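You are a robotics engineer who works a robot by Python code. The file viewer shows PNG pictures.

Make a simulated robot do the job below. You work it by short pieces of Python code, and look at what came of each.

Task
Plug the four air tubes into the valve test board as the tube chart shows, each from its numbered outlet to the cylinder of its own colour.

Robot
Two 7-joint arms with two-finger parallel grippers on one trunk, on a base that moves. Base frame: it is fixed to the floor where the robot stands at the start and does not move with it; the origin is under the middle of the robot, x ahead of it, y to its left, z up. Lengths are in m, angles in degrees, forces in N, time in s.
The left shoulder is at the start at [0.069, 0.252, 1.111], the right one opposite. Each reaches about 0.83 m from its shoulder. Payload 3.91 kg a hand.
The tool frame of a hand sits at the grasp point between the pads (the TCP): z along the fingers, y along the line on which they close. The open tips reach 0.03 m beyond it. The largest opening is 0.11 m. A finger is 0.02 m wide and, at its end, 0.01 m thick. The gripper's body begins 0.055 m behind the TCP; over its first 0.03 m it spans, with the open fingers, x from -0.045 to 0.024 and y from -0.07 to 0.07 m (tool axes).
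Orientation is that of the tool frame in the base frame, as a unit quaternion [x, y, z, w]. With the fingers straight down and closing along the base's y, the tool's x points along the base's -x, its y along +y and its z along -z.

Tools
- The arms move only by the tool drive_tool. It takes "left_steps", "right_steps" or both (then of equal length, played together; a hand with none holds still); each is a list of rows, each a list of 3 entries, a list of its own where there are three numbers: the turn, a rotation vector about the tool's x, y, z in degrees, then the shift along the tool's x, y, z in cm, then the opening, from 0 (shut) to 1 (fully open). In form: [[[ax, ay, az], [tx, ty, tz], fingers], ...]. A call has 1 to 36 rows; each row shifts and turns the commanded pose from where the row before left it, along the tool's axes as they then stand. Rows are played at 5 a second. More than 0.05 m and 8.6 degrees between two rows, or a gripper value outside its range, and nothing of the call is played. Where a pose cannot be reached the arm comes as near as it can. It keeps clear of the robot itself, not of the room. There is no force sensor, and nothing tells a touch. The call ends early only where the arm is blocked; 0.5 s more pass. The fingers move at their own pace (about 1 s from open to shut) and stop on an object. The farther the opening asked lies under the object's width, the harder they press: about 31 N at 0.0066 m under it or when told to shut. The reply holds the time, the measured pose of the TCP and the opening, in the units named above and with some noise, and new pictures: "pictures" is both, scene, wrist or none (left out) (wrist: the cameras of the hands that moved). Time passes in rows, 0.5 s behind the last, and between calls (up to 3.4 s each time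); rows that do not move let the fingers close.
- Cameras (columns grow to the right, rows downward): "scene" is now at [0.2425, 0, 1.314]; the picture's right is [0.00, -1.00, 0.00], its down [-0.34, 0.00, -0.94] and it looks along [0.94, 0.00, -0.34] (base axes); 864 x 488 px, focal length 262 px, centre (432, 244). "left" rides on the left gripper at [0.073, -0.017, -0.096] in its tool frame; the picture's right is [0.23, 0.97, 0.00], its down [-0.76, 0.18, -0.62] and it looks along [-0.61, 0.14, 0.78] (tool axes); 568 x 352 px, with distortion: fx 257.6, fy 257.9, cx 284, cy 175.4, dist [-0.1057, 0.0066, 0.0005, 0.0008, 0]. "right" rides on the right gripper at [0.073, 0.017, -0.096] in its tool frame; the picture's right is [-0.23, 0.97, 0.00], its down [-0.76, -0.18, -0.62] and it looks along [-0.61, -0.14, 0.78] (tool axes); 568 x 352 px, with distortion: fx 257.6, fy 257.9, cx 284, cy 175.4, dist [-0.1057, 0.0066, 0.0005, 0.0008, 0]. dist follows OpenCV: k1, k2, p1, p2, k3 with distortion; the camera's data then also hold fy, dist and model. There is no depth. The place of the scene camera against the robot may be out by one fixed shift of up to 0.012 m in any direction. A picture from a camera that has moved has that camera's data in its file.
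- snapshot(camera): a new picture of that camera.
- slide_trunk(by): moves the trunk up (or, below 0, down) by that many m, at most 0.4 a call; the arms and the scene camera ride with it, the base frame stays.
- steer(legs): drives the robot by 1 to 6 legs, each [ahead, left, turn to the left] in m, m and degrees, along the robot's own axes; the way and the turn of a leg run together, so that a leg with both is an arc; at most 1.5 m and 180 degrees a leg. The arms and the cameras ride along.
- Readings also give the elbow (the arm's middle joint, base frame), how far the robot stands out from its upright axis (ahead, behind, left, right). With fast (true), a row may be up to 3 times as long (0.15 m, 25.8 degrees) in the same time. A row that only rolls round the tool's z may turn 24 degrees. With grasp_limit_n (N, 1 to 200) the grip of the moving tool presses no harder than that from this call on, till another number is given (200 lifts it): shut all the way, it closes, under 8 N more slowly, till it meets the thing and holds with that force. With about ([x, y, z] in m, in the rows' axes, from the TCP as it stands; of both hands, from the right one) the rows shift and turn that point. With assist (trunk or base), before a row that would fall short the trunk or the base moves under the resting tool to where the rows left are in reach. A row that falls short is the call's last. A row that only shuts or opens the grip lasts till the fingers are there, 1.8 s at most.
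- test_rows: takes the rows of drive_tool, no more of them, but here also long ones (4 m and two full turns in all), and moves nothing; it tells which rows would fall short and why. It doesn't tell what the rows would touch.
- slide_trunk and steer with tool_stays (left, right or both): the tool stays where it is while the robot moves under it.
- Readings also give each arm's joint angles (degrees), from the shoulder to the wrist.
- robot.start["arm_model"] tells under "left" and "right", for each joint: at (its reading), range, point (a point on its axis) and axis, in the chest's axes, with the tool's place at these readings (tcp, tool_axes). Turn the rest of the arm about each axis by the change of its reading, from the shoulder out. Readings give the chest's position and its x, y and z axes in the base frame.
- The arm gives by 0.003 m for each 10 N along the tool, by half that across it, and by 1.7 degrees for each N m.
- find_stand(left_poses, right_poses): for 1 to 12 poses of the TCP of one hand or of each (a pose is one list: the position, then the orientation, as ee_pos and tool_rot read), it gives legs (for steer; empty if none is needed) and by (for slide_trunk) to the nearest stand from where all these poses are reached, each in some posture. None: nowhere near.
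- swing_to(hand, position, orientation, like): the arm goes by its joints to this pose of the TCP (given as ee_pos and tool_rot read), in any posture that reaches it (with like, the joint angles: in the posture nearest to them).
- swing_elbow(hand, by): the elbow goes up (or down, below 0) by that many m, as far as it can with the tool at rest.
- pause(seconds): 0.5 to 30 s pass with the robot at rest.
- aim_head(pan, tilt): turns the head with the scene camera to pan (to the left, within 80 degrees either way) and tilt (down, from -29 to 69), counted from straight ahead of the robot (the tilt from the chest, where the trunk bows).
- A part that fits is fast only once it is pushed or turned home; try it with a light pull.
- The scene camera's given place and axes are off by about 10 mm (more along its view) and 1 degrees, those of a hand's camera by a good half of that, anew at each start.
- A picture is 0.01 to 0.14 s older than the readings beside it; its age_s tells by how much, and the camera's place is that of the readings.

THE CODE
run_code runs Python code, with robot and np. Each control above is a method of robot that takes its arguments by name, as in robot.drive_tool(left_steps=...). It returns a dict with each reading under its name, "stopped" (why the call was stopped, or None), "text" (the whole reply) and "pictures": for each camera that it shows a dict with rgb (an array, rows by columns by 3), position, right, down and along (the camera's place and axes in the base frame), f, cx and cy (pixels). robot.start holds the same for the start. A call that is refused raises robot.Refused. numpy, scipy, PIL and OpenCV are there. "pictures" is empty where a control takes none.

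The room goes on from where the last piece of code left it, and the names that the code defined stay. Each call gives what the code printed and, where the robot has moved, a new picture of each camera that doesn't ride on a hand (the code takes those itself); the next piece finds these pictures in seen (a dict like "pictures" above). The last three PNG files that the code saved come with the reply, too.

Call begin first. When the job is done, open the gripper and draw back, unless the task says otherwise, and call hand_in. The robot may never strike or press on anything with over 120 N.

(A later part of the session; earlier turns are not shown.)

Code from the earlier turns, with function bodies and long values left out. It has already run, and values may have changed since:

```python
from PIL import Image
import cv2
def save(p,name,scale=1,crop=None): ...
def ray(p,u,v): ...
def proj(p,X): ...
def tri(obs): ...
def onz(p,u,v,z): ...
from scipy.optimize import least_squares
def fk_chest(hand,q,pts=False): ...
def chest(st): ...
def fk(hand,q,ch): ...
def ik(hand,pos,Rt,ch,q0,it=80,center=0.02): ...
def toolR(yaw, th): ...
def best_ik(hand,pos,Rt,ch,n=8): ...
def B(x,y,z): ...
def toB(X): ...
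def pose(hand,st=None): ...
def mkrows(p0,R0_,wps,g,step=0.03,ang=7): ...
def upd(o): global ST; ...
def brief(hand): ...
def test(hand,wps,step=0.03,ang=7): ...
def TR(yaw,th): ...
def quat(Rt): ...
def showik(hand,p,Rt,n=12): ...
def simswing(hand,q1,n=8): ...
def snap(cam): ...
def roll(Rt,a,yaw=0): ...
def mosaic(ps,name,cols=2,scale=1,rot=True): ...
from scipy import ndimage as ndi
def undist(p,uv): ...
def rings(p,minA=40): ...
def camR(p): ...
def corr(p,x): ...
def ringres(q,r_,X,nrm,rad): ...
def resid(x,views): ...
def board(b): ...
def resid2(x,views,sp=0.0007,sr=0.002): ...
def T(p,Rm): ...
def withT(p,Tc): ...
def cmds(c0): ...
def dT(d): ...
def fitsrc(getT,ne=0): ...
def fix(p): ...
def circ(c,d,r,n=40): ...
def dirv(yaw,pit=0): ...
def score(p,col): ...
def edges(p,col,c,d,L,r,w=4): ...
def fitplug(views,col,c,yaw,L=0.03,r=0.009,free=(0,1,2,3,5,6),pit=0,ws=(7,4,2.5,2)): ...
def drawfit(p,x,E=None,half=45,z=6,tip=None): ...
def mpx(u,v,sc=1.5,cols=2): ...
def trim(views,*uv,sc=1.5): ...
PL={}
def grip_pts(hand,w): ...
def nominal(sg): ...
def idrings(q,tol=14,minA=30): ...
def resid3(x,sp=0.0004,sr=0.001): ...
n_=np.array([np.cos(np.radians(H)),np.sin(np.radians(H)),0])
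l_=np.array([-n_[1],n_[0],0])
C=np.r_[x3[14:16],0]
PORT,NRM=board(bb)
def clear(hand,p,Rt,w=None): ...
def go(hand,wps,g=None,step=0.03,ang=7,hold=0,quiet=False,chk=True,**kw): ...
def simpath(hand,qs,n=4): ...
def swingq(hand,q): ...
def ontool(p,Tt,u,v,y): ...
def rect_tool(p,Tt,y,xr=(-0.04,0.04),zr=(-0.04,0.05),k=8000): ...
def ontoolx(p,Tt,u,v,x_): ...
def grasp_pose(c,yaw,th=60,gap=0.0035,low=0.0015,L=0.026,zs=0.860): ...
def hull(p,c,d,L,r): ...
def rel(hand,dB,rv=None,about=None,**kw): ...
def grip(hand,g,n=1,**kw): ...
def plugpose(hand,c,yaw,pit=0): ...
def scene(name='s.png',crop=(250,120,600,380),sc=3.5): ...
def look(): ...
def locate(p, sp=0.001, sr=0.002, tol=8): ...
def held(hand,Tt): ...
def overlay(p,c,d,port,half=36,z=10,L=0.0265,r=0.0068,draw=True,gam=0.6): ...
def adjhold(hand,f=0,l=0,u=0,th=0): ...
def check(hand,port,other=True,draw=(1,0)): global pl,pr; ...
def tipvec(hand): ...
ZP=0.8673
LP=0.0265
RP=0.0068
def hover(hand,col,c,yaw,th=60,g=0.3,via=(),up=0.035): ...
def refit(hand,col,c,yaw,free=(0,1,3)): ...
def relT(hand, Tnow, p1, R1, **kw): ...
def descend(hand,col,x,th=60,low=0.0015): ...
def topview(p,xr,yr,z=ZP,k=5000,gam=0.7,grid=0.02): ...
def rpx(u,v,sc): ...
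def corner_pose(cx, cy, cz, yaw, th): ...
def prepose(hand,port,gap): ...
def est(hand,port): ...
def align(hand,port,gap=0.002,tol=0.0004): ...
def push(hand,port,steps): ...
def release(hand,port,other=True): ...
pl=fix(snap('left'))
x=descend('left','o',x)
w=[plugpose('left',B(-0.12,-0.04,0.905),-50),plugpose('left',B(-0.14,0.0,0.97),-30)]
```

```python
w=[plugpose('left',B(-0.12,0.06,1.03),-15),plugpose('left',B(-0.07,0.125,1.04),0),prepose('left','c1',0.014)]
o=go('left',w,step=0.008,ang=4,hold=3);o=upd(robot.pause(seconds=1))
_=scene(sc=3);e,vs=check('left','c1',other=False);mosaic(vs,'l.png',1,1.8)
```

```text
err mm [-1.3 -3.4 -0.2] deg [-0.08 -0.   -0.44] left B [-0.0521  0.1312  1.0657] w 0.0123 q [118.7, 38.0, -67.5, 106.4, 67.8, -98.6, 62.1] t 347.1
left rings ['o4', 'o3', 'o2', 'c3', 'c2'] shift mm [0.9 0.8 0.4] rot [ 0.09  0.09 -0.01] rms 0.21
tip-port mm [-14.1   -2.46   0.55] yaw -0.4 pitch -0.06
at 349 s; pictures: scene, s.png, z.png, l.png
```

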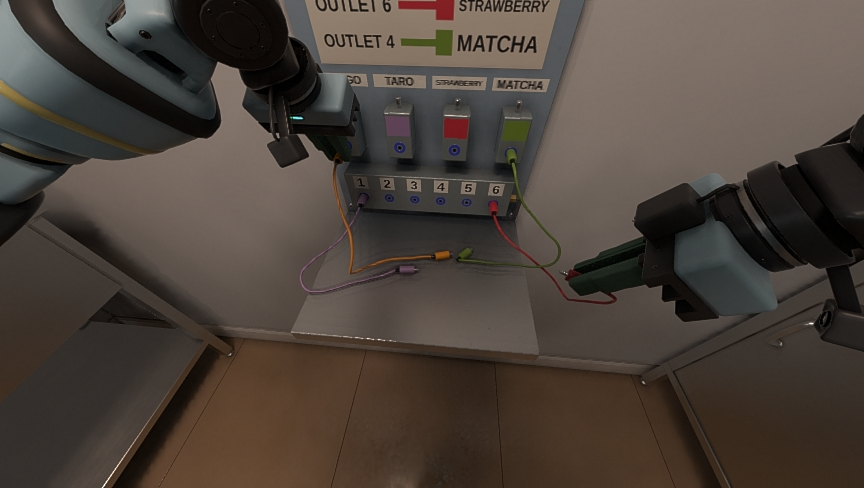

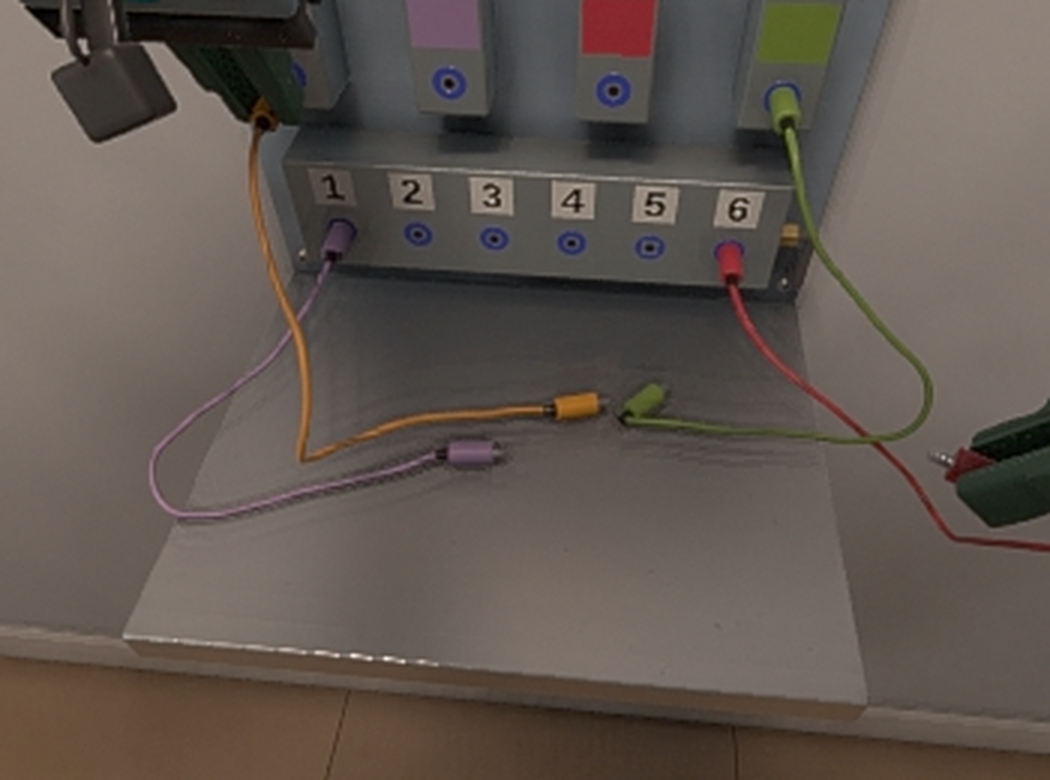

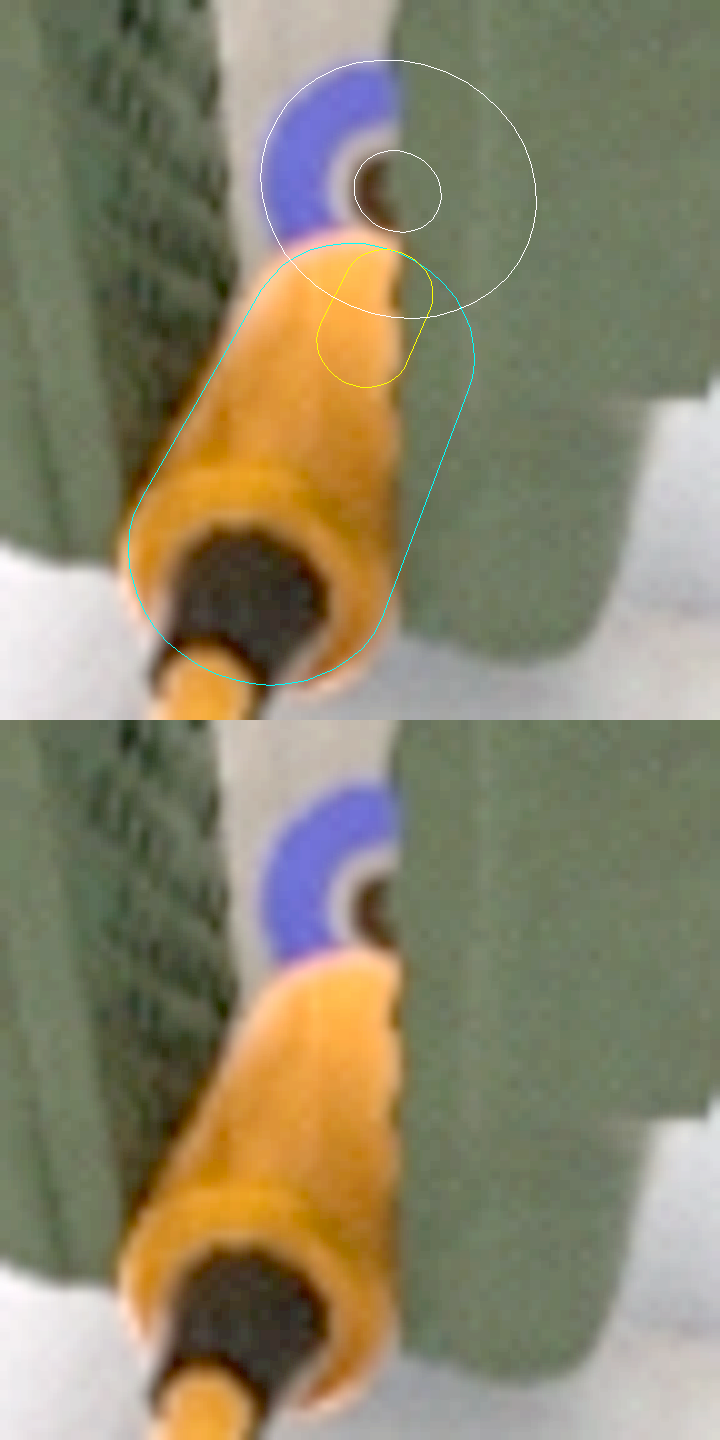

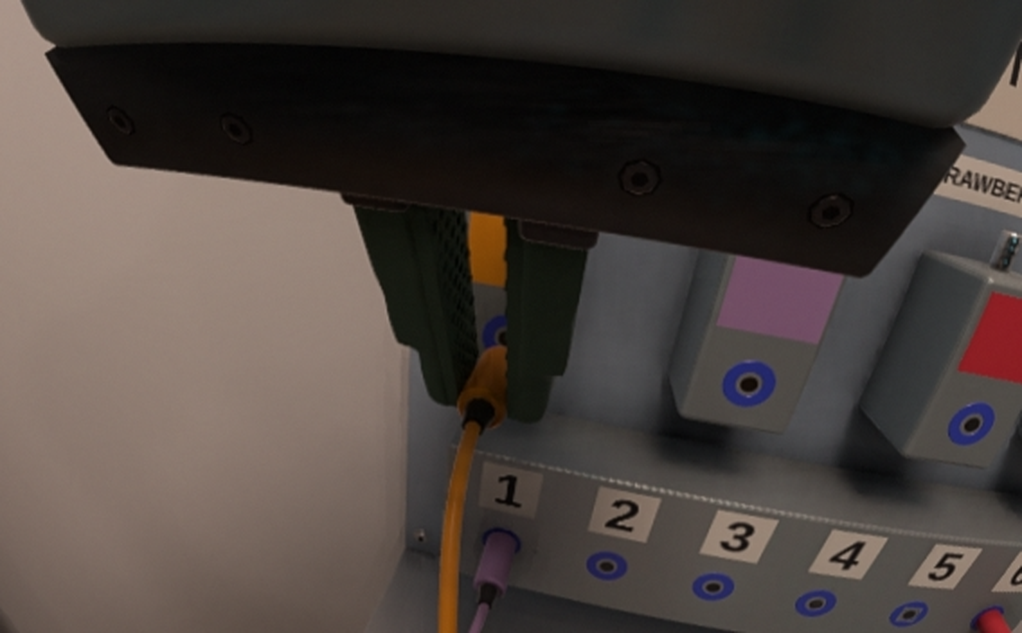

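```python
adjhold('left',l=0.0001)
assert align('left','c1')
e=push('left','c1',[(0.004,0),(0.003,0),(0.003,0.3)])
if e[0]>0.0025: e=push('left','c1',[(0.003,0.4),(0.003,0.3),(0.003,0)])
e,vs=check('left','c1',other=False,draw=(1,))
```

```text
tip mm [-14.11  -2.37   0.54] yaw -0.40 pitch -0.05  ['o4', 'o3', 'o2', 'c3', 'c2']  0.21
  tip mm [-4.06  0.47  0.44] yaw 0.08 pitch 0.06  ['o3', 'o2', 'c2']  0.21
  tip mm [-2.16  0.57  0.41] yaw 0.09 pitch 0.09  ['o3', 'o2', 'c2']  0.22
  tip mm [-2.06 -0.47  0.36] yaw 0.10 pitch 0.08  ['o3', 'o2', 'c2']  0.21
  tip mm [-2.12 -0.39  0.37] yaw 0.12 pitch 0.08  ['o3', 'o2', 'c2']  0.21
push 0.004  tip mm [ 1.17  0.55 -0.31] yaw 0.16 pitch 0.05  ['o2', 'c2']  0.18
push 0.003  tip mm [ 2.99  0.62 -0.25] yaw 0.25 pitch 0.20  ['o2', 'c2']  0.2
push 0.003  tip mm [ 4.27  0.49 -0.24] yaw 0.30 pitch -0.19  ['o2', 'c2']  0.16
push 0.003  tip mm [ 5.52  0.57 -0.21] yaw 0.32 pitch 0.07  ['o2', 'c2']  0.18
push 0.003  tip mm [ 9.63  0.47 -0.18] yaw 0.23 pitch 0.33  ['o2', 'c2']  0.19
push 0.003  tip mm [ 9.56  0.55 -0.18] yaw 0.14 pitch 0.00  ['o2', 'c2']  0.21
left rings ['o2', 'c2'] shift mm [-0.1 -0.4  1.2] rot [ 0.11 -0.06 -0.02] rms 0.19
tip-port mm [ 9.58  0.55 -0.2 ] yaw 0.15 pitch -0.0
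at 366 s; pictures: scene, z.png
```

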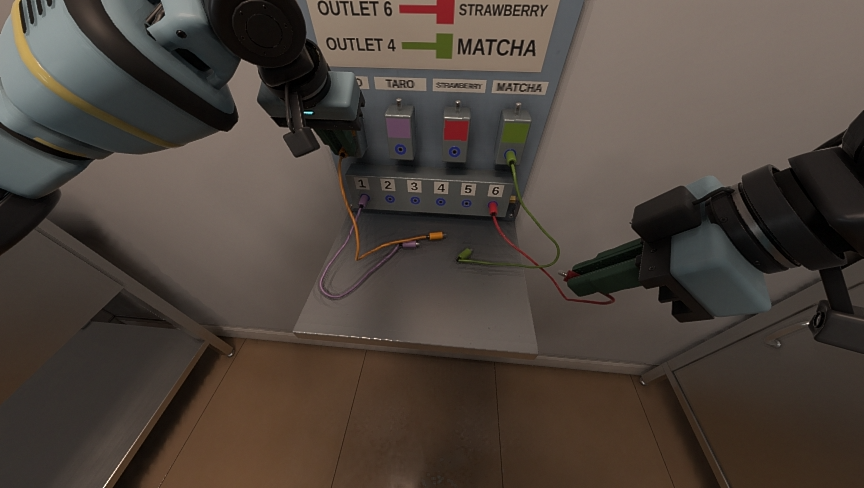

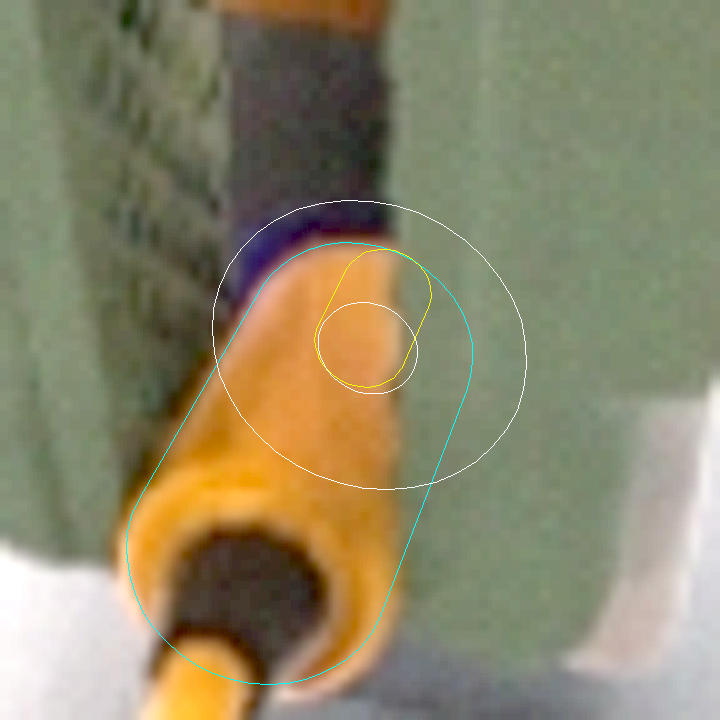

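```python
e=push('left','c1',[(-0.0075,-1.0),(-0.003,0)])
assert e[0]>0.0085
vs=release('left','c1',other=False)
o=go('left',[(B(-0.12,0.07,1.11),TR(-5,62)),(B(-0.11,0.0,1.04),TR(-5,70))],g=0.7,hold=2)
pl=locate(fix(snap('left')));mosaic([pl],'l.png',1,2);_=scene(sc=3)
```

```text
push -0.0075  tip mm [ 9.85  0.43 -0.19] yaw 0.26 pitch 0.22  ['o2', 'c2']  0.18
push -0.003  tip mm [8.92 0.82 0.35] yaw 0.45 pitch 0.47  ['c2']  0.16
push 0.007  tip mm [ 9.47  0.55 -0.2 ] yaw 0.23 pitch -0.33  ['o2', 'c2']  0.17
push -0.004  tip mm [ 9.52  0.55 -0.15] yaw 0.44 pitch 0.20  ['o2', 'c2']  0.19
left B [-0.0265  0.1338  1.0672] w 0.0295 q [118.5, 36.3, -68.3, 101.0, 66.2, -96.9, 59.5] t 372.6
 err mm [-1.2  1.4 -1.7] deg [ 0.03  0.01 -0.11] left B [-0.0456  0.1352  1.1005] w 0.0295 q [121.4, 36.4, -65.8, 102.7, 69.4, -101.3, 60.4] t 373.9
left rings ['c3', 'c2'] shift mm [-0.3  0.2  0.6] rot [ 0.01 -0.02 -0.06] rms 0.17
 err mm [-0.3 -1.4  0.2] deg [0.25 0.04 0.25] left B [-0.1103 -0.0014  1.0402] w 0.0763 q [122.6, 20.6, -76.6, 103.3, 77.0, -99.4, 75.6] t 376.1
left rings ['o4', 'o3'] shift mm [1.5 0.5 0.8] rot [-0.03 -0.06  0.02] rms 0.16
at 377 s; pictures: scene, z.png, l.png, s.png
```

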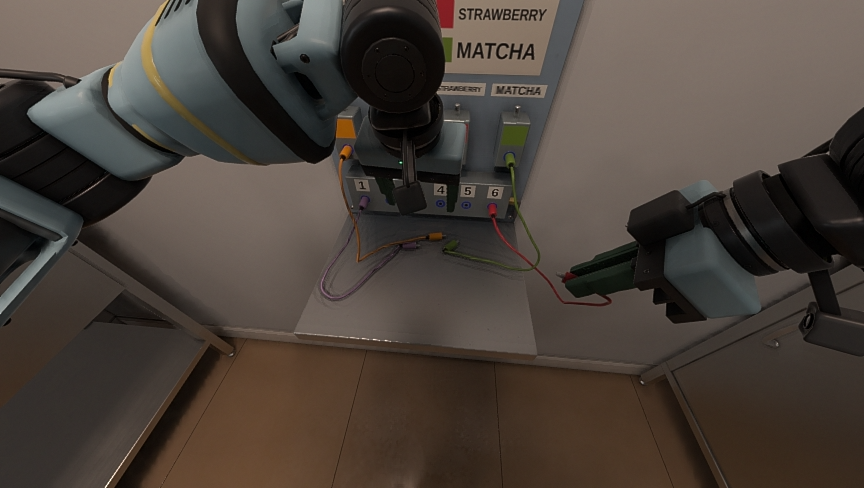

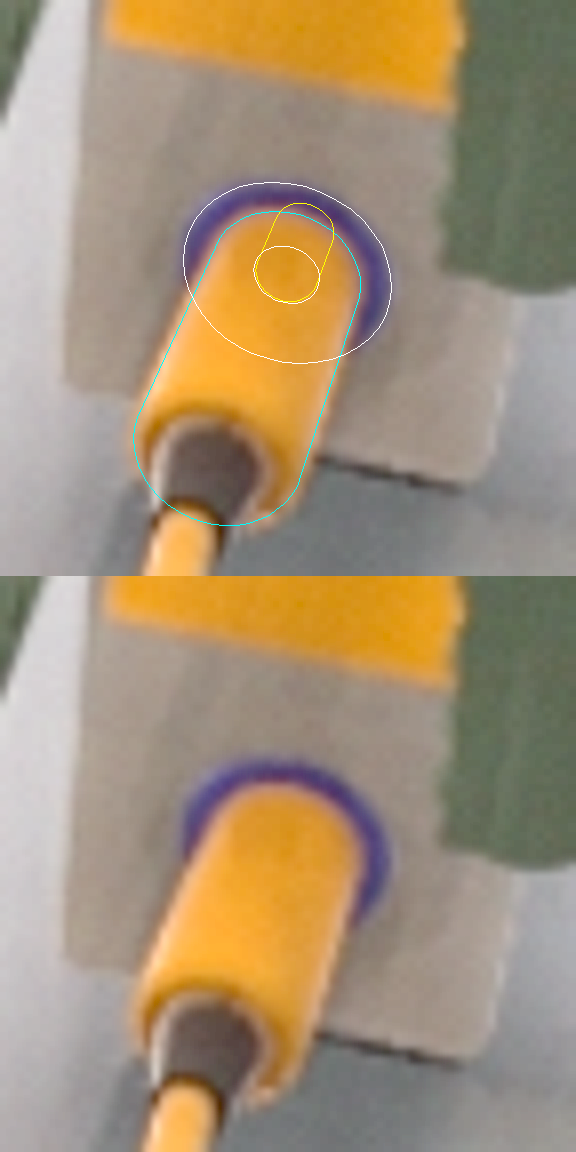

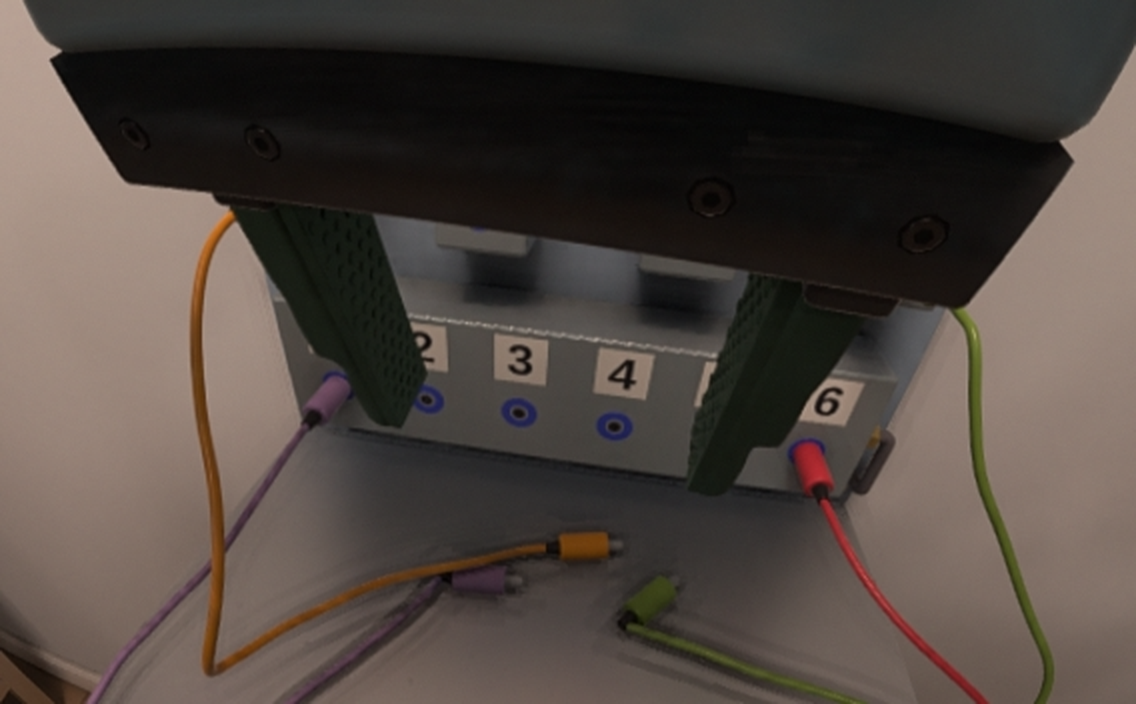

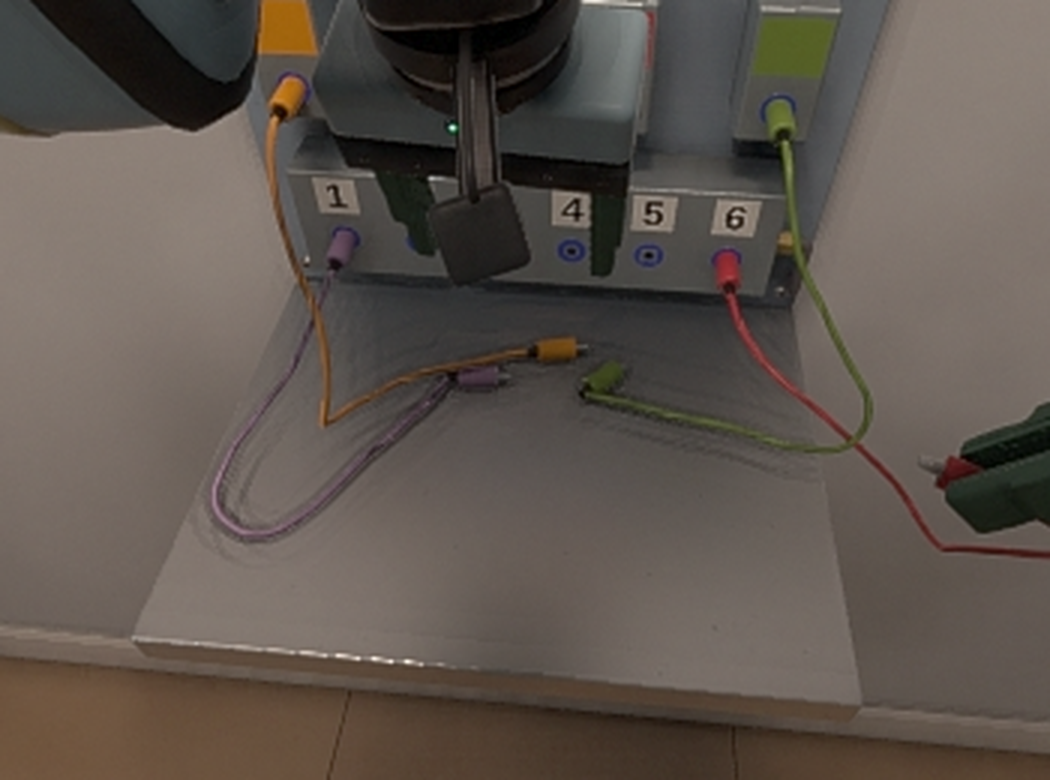

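```python
TV=[pl]
for a in [(B(-0.15,0.03,1.07),TR(0,85)),(B(-0.17,0.06,1.02),TR(-25,62))]:
    o=go('left',[a],g=1.0,hold=3);TV.append(locate(fix(snap('left'))))
def locate_scene():
    p=snap('scene');p['dist']=None;rs=idrings(p,12,20)
    def f(d):
        q=corr(p,d);return np.concatenate([proj(q,PORT[r_['id']])[0]-r_['c'] for r_ in rs]+[d/np.r_[[0.01]*3,[0.015]*3]*0.3])
    so=least_squares(f,np.zeros(6),x_scale=0.01);print('scene rings',[r_['id'] for r_ in rs],so.x,np.abs(so.fun[:-6]).max() if rs else None);return corr(p,so.x),so.x
SC,SCX=locate_scene()
mosaic(TV[1:],'l.png',1,1.8)
for k,c0,yw in [('o',B(-0.025,-0.025,ZP),-87),('p',B(-0.05,0.025,ZP),-88),('g',B(-0.05,-0.055,ZP),-42)]:
    uv={'o':(583,545),'p':(478,580),'g':(650,598)}[k];c0=onz(pl,*rpx(*uv,2),ZP)
    xx,res,E=fitplug([pl],k,c0,yw,LP,RP,free=(0,1,3),ws=(3,2,2));print(k,toB(xx[:3]),xx[3],res);PL[k]=xx
```

```text
err mm [1.8 1.1 1.2] deg [-0.02 -0.12 -0.38] left B [-0.1482  0.0311  1.0712] w 0.1099 q [131.3, 24.8, -80.2, 101.4, 99.5, -101.1, 78.4] t 382.1
left rings ['o4', 'o3', 'o2'] shift mm [-0.2  0.1 -0.4] rot [-0.03 -0.04  0.03] rms 0.18
 err mm [-1.4  0.5 -2.3] deg [-0.18 -0.15  0.15] left B [-0.1714  0.0605  1.0177] w 0.1099 q [123.7, 40.7, -81.0, 129.2, 75.4, -84.8, 64.7] t 383.9
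left rings ['o2', 'o4', 'o3'] shift mm [ 0.3 -0.6 -0.7] rot [-0.03  0.02  0.07] rms 0.14
scene rings ['c2', 'c3', 'o2', 'o3', 'o4'] [ 0.0065  0.002   0.0041  0.0047  0.0002 -0.0054] 0.1806402969861267
o [-0.0237 -0.0174  0.8673] -75.52640071041078 0.20671561452292053
p [-0.0544  0.0331  0.8673] -83.12706439649159 0.32697180589766717
g [-0.0519 -0.0548  0.8673] -41.400218253375115 0.16997501102828494
at 384 s; pictures: scene, l.png
```

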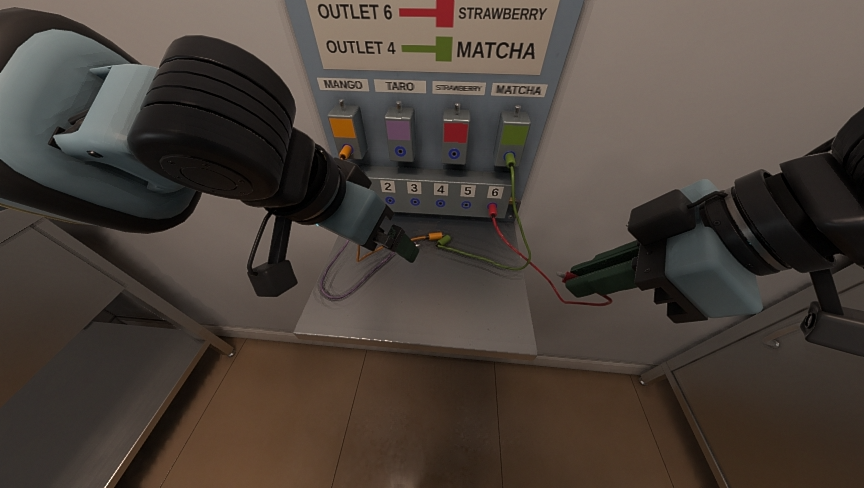

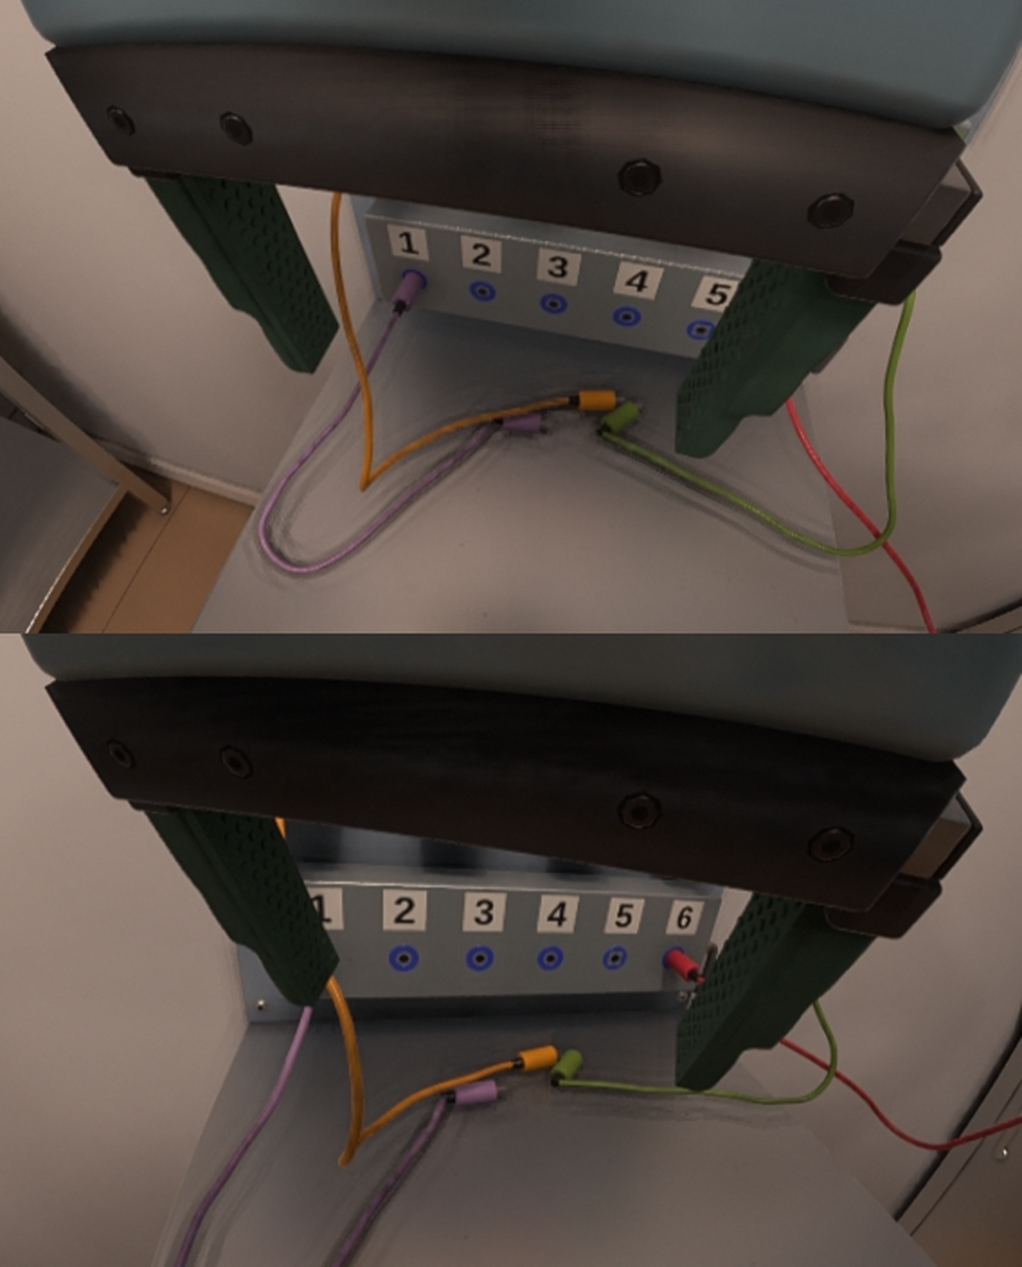

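```python
def cmask(p,col):
    hsv=cv2.cvtColor(np.ascontiguousarray(p['rgb']),cv2.COLOR_RGB2HSV).astype(float);h=hsv[...,0]*2;s_=hsv[...,1]/255;v=hsv[...,2]
    m={'o':(h>18)&(h<45)&(s_>0.62),'p':(h>280)&(h<345)&(s_>0.17),'g':(h>55)&(h<100)&(s_>0.42),'r':((h>345)|(h<8))&(s_>0.5)}[col]&(v>35)
    return ndi.binary_dilation(m,iterations=1)
def carve(views,col,box=((-0.26,0.02),(-0.25,0.22),(0.86,1.06)),d=0.003,need=None):
    g=np.stack(np.meshgrid(*[np.arange(a,b,d) for a,b in box],indexing='ij'),-1).reshape(-1,3);W=C+g[:,:1]*n_+g[:,1:2]*l_+g[:,2:]*[0,0,1];cnt=np.zeros(len(g),int)
    for p in views:
        m=cmask(p,col);z=(W-p['position'])@p['along'];r2=(np.linalg.norm(W-p['position'],axis=1)**2/np.maximum(z,1e-3)**2-1)
        uv=np.round(np.nan_to_num(proj(p,W))).clip(-5,5000).astype(int);ok=(z>0.02)&(r2<3.2)&(uv[:,0]>=0)&(uv[:,1]>=0)&(uv[:,0]<m.shape[1])&(uv[:,1]<m.shape[0]);cnt[ok]+=m[uv[ok,1],uv[ok,0]]
    return g[cnt>=(need or len(views))]
def plot3(D,name='z.png'):
    k=2400;im=np.full((int(0.3*k),int(0.5*k)+int(0.3*k),3),255,np.uint8);cols={'o':(255,140,0),'p':(150,60,200),'g':(40,160,20),'r':(220,20,20)}
    for v in np.arange(-0.26,0.27,0.02):
        u=int((0.25-v)*k);cv2.line(im,(u,0),(u,im.shape[0]),(220,220,220));cv2.putText(im,f'{v:.2f}',(u-15,12),0,0.35,(0,0,0))
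        if v<0.02: r_=int((0.03-v)*k);cv2.line(im,(0,r_),(im.shape[1],r_),(220,220,220));cv2.putText(im,f'{v:.2f}',(0,r_),0,0.4,(0,0,0))
    for v in np.arange(0.86,1.1,0.02): u=int((0.54+v-0.86)*k);cv2.line(im,(u,0),(u,im.shape[0]),(200,200,255));cv2.putText(im,f'{v:.2f}',(u-15,28),0,0.35,(0,0,255))
    for c,G in D.items():
        for x_,y_,z_ in G:
            cv2.circle(im,(int((0.25-y_)*k),int((0.03-x_)*k)),2,cols[c],-1);cv2.circle(im,(int((0.54+z_-0.86)*k),int((0.03-x_)*k)),2,cols[c],-1)
    Image.fromarray(im).save(name)
D={c:carve(TV+[SC],c,need=3) for c in 'opg'};plot3(D)
```

```text
at 384 s; pictures: z.png
```

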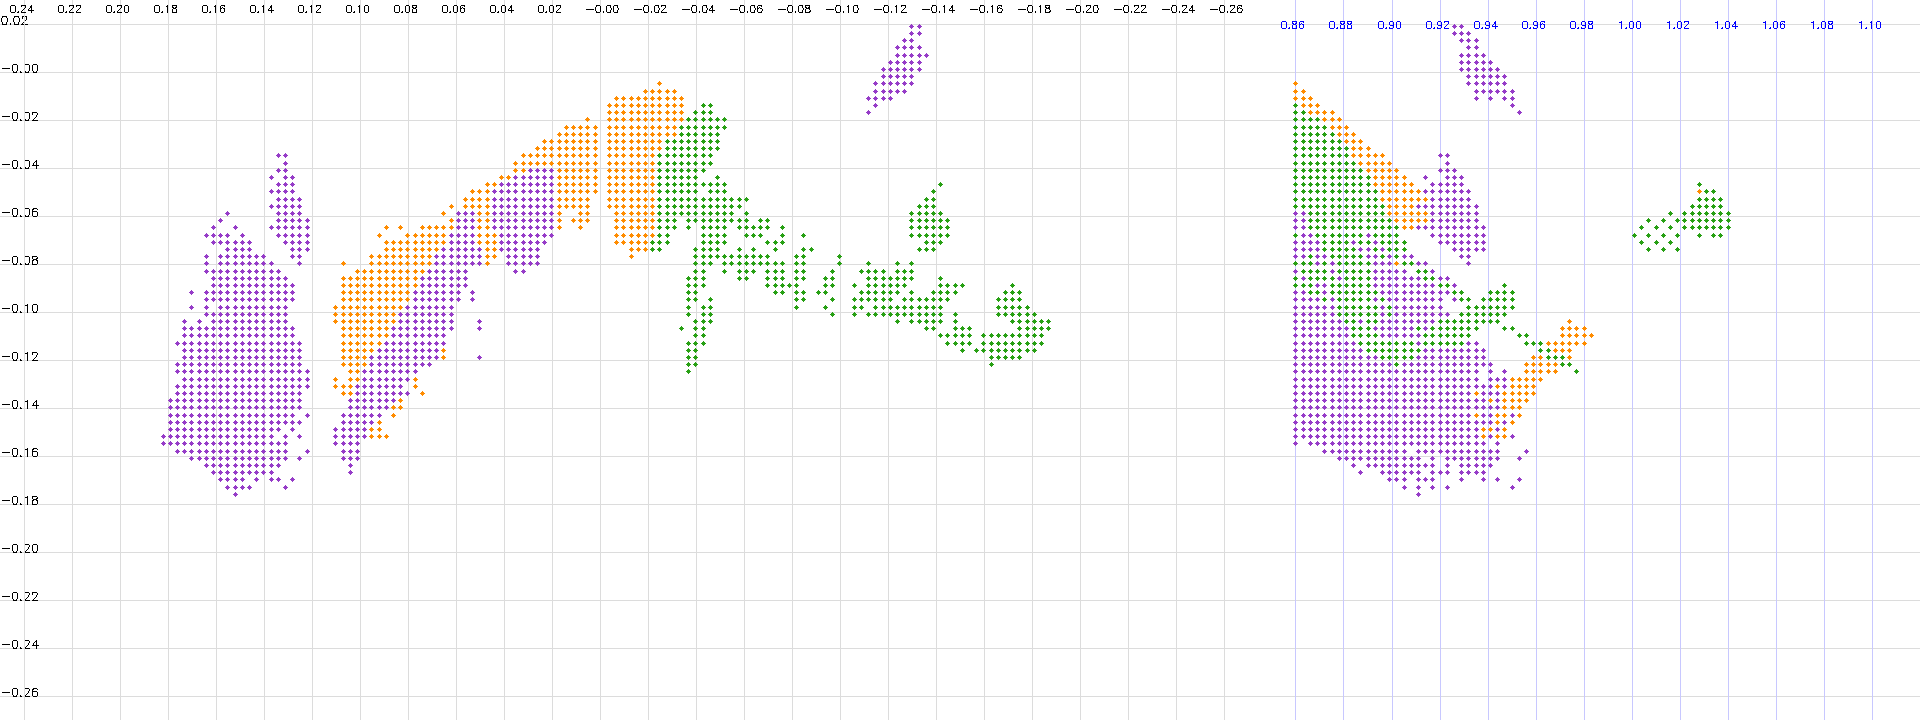

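```python
o=go('left',[(B(-0.2,0.13,1.08),TR(-40,62)),(B(-0.15,0.25,1.04),TR(-70,58)),(B(-0.12,0.25,0.99),TR(-75,55))],hold=3)
pside=locate(fix(snap('left')));SC,SCX=locate_scene();mosaic([pside],'l.png',1,2.2)
def cmask(p,col):
    hsv=cv2.cvtColor(np.ascontiguousarray(p['rgb']),cv2.COLOR_RGB2HSV).astype(float);h=hsv[...,0]*2;s_=hsv[...,1]/255;v=hsv[...,2]
    m={'o':(h>18)&(h<45)&(s_>0.55),'p':(h>280)&(h<345)&(s_>0.15),'g':(h>55)&(h<100)&(s_>0.38),'r':((h>345)|(h<8))&(s_>0.5)}[col]&(v>35)
    return m
D={c:carve([pside,SC],c,d=0.002) for c in 'opg'};plot3(D)
```

```text
err mm [-0.2 -2.9  1. ] deg [-0.07  0.09 -0.01] left B [-0.1202  0.2471  0.991 ] w 0.1099 q [108.6, 69.5, -72.7, 106.2, 111.0, -71.3, -40.5] t 386.8
left rings ['o2'] shift mm [ 0.8  0.  -1. ] rot [-0.07  0.03 -0.08] rms 0.38
scene rings ['c2', 'c3', 'o2', 'o3', 'o4'] [ 0.006   0.0019  0.0041  0.0043  0.0009 -0.0048] 0.10201140008530274
at 387 s; pictures: scene, l.png, z.png
```

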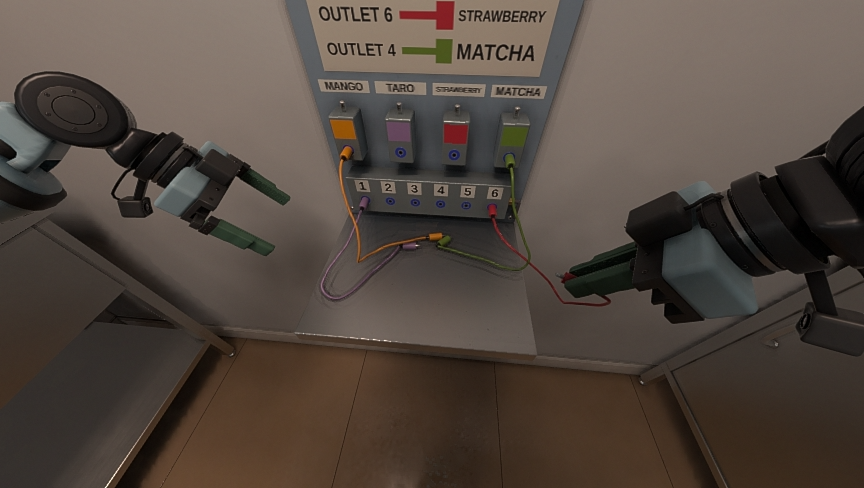

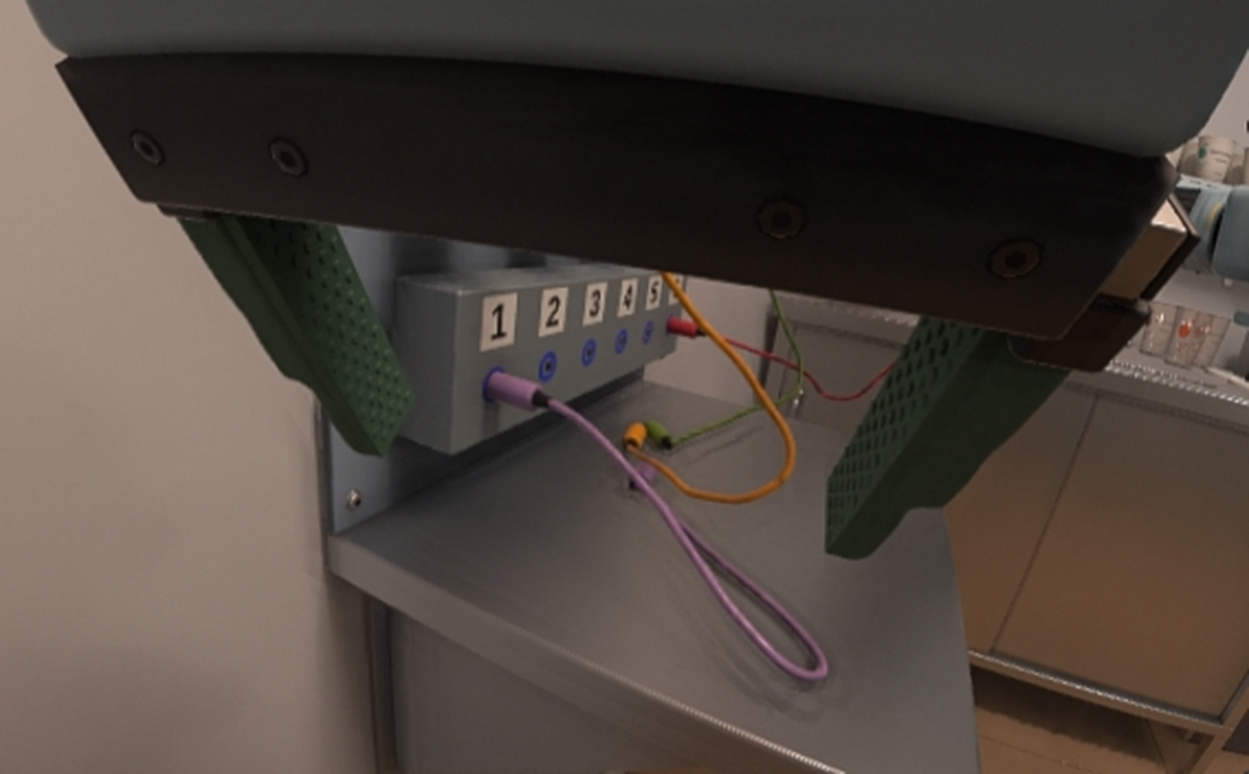

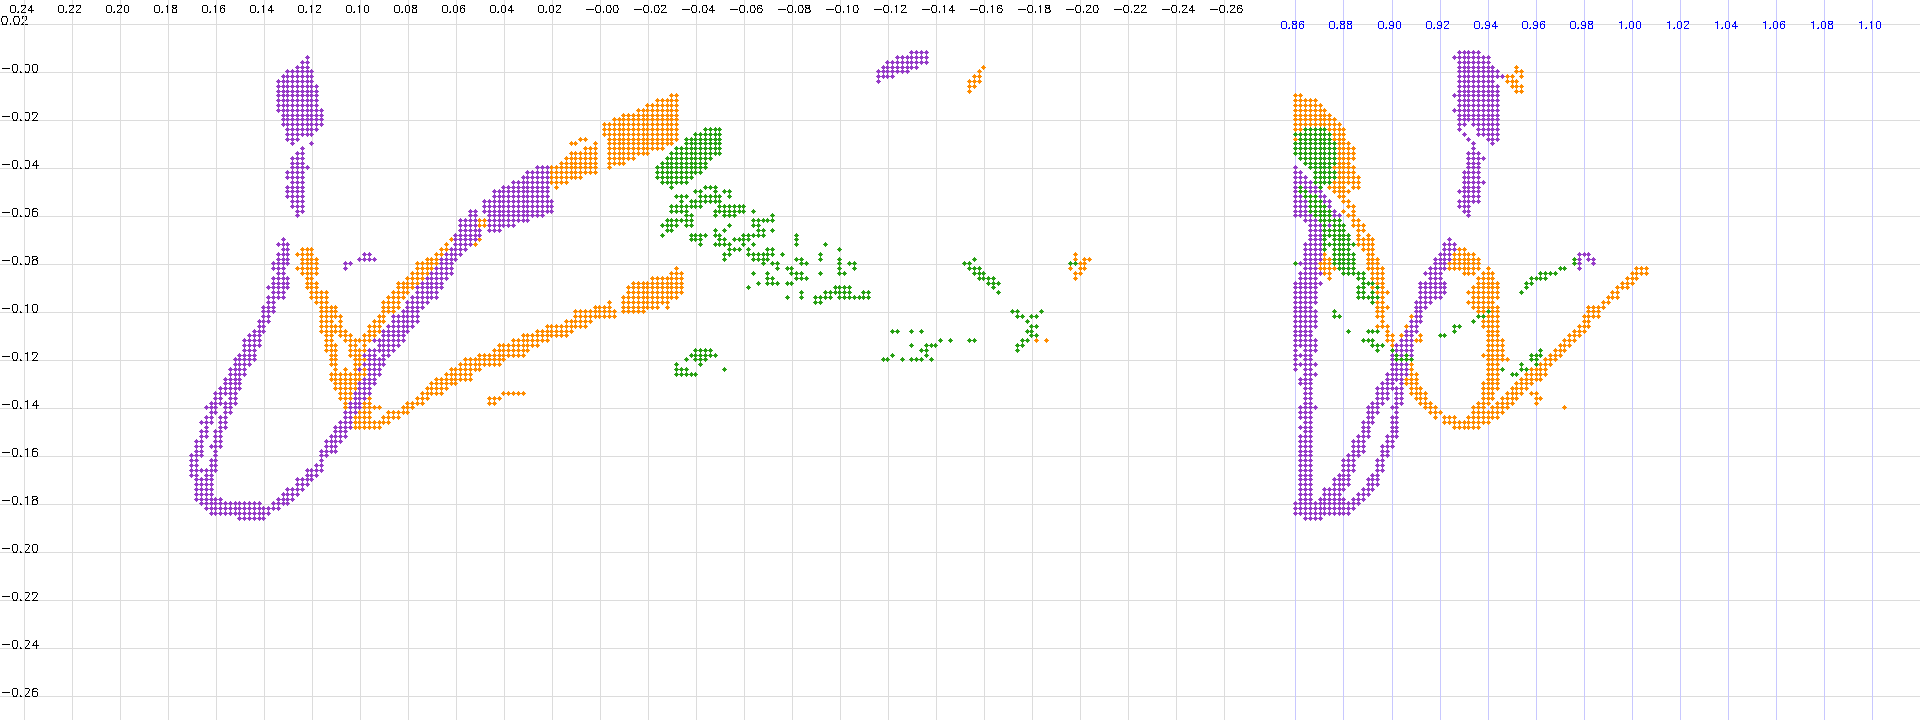

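```python
G=D['o'];sel=G[(G[:,2]<0.905)&(G[:,1]>0.0)&(G[:,1]<0.1)]
for y0 in np.arange(0.01,0.1,0.01):
    m=sel[np.abs(sel[:,1]-y0)<0.002];print(round(y0,2),m.mean(0) if len(m) else None,len(m))
def tip_pose(P,yaw,th,depth=0.006):
    # fingertips reach 'depth' beyond point P
    Rt=TR(yaw,th);return np.array(P)-Rt@[0,0,0.03-depth],Rt
a=tip_pose(B(-0.068,0.055,0.887+0.045),-35,78);print(clear('left',*a,0.025))
o=go('left',[(B(-0.16,0.25,1.08),TR(-65,60)),(B(-0.18,0.1,1.12),TR(-40,70)),(B(-0.09,0.04,1.06),TR(-30,78)),a],g=0.22,hold=3)
pl=fix(snap('left'));mosaic([pl],'l.png',1,2.2)
G=carve([pside,pl],'o',box=((-0.14,0),(0,0.11),(0.86,0.91)),d=0.001)
for y0 in np.arange(0.01,0.1,0.01):
    m=G[np.abs(G[:,1]-y0)<0.001];print(round(y0,2),m.mean(0) if len(m) else None,len(m))
```

```text
0.01 [-0.0383  0.0091  0.8767] 52
0.02 [-0.0434  0.0191  0.8789] 14
0.03 [-0.0473  0.0289  0.8789] 14
0.04 [-0.055  0.039  0.881] 4
0.05 [-0.0647  0.0493  0.8857] 6
0.06 [-0.0716  0.0591  0.8893] 9
0.07 [-0.0796  0.069   0.8917] 14
0.08 [-0.0881  0.079   0.8943] 16
0.09 [-0.0987  0.0891  0.8954] 16
(5, 64)
 err mm [ 1.   0.5 -0.1] deg [ 0.22 -0.07 -0.19] left B [-0.071   0.0584  0.9554] w 0.024 q [120.9, 30.7, -88.5, 97.0, 85.6, -82.3, 32.0] t 391.3
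0.01 None 0
0.02 None 0
0.03 None 0
0.04 [-0.0544  0.04    0.8816] 5
0.05 [-0.064   0.05    0.8859] 8
0.06 [-0.0712  0.0605  0.8901] 16
0.07 [-0.0782  0.0695  0.8927] 42
0.08 [-0.0877  0.08    0.8947] 21
0.09 [-0.0982  0.09    0.8962] 27
at 392 s; pictures: scene, l.png
```

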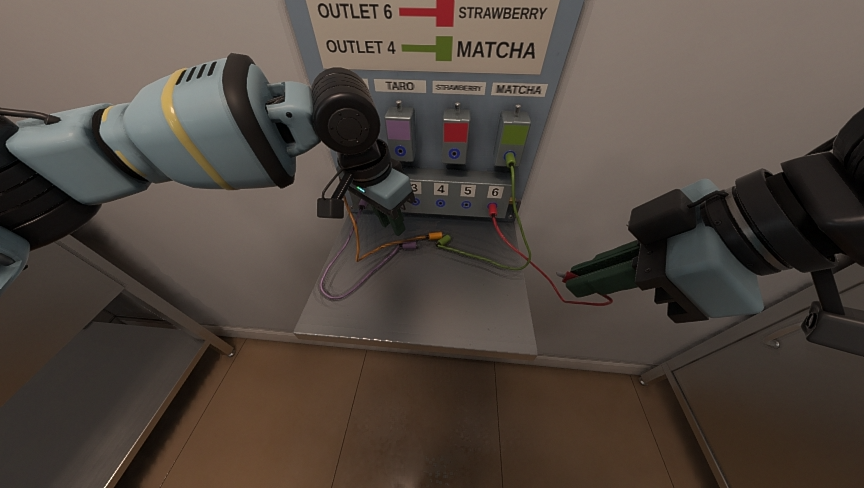

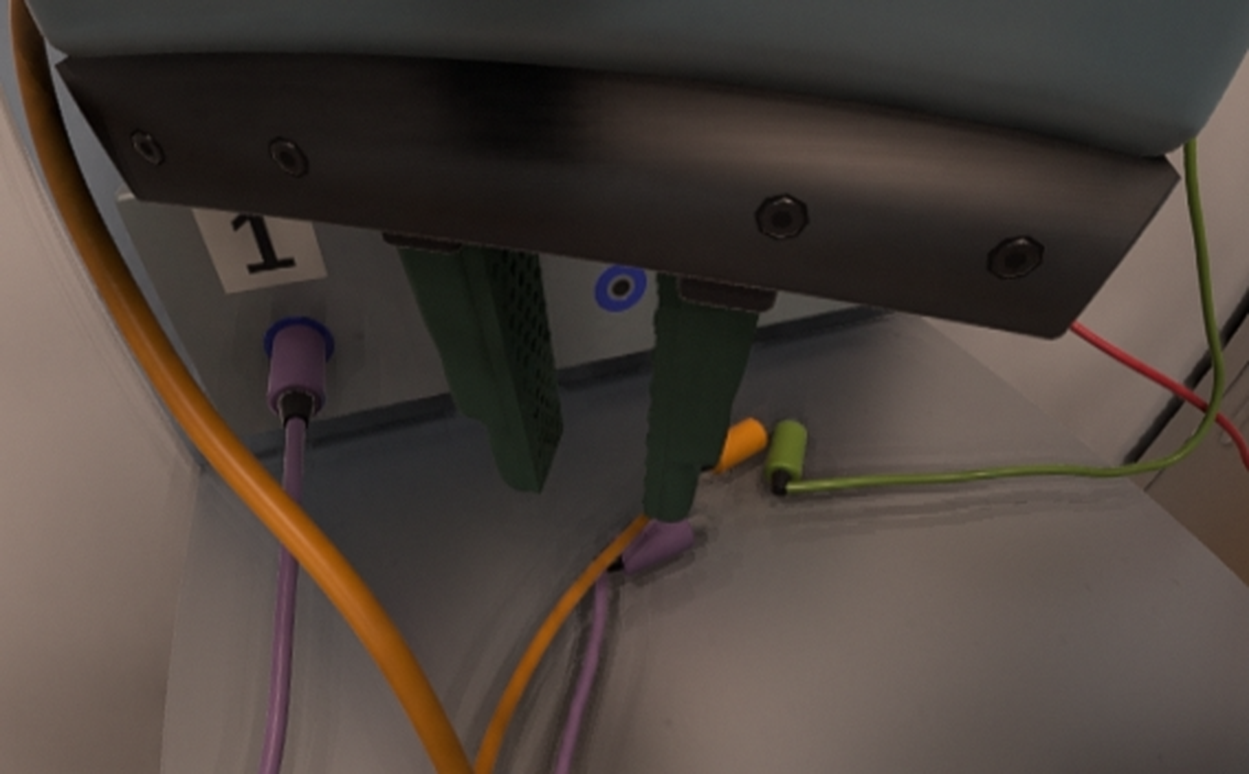

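```python
a=tip_pose(B(-0.068,0.055,0.888),-38,78,depth=0.007)
o=relT('left',pl['T'],*a,step=0.008,hold=2);p1_=fix(snap('left'))
o=grip('left',0.07,2);o=grip('left',0.018,3);pl=fix(snap('left'));mosaic([p1_,pl],'l.png',1,1.8)
```

```text
err mm [-0.8  3.9 -0.4] deg [-0.25  0.15  0.21] left B [-0.0731  0.0607  0.9108] w 0.024 q [116.4, 31.2, -89.8, 97.3, 82.4, -78.7, 29.4] t 393.6
left B [-0.0731  0.0606  0.9111] w 0.0077 q [116.5, 31.0, -89.8, 97.2, 82.4, -79.0, 29.4] t 394.6
left B [-0.0731  0.0606  0.911 ] w 0.0031 q [116.5, 31.1, -89.8, 97.2, 82.4, -79.0, 29.4] t 395.7
at 396 s; pictures: scene, l.png
```

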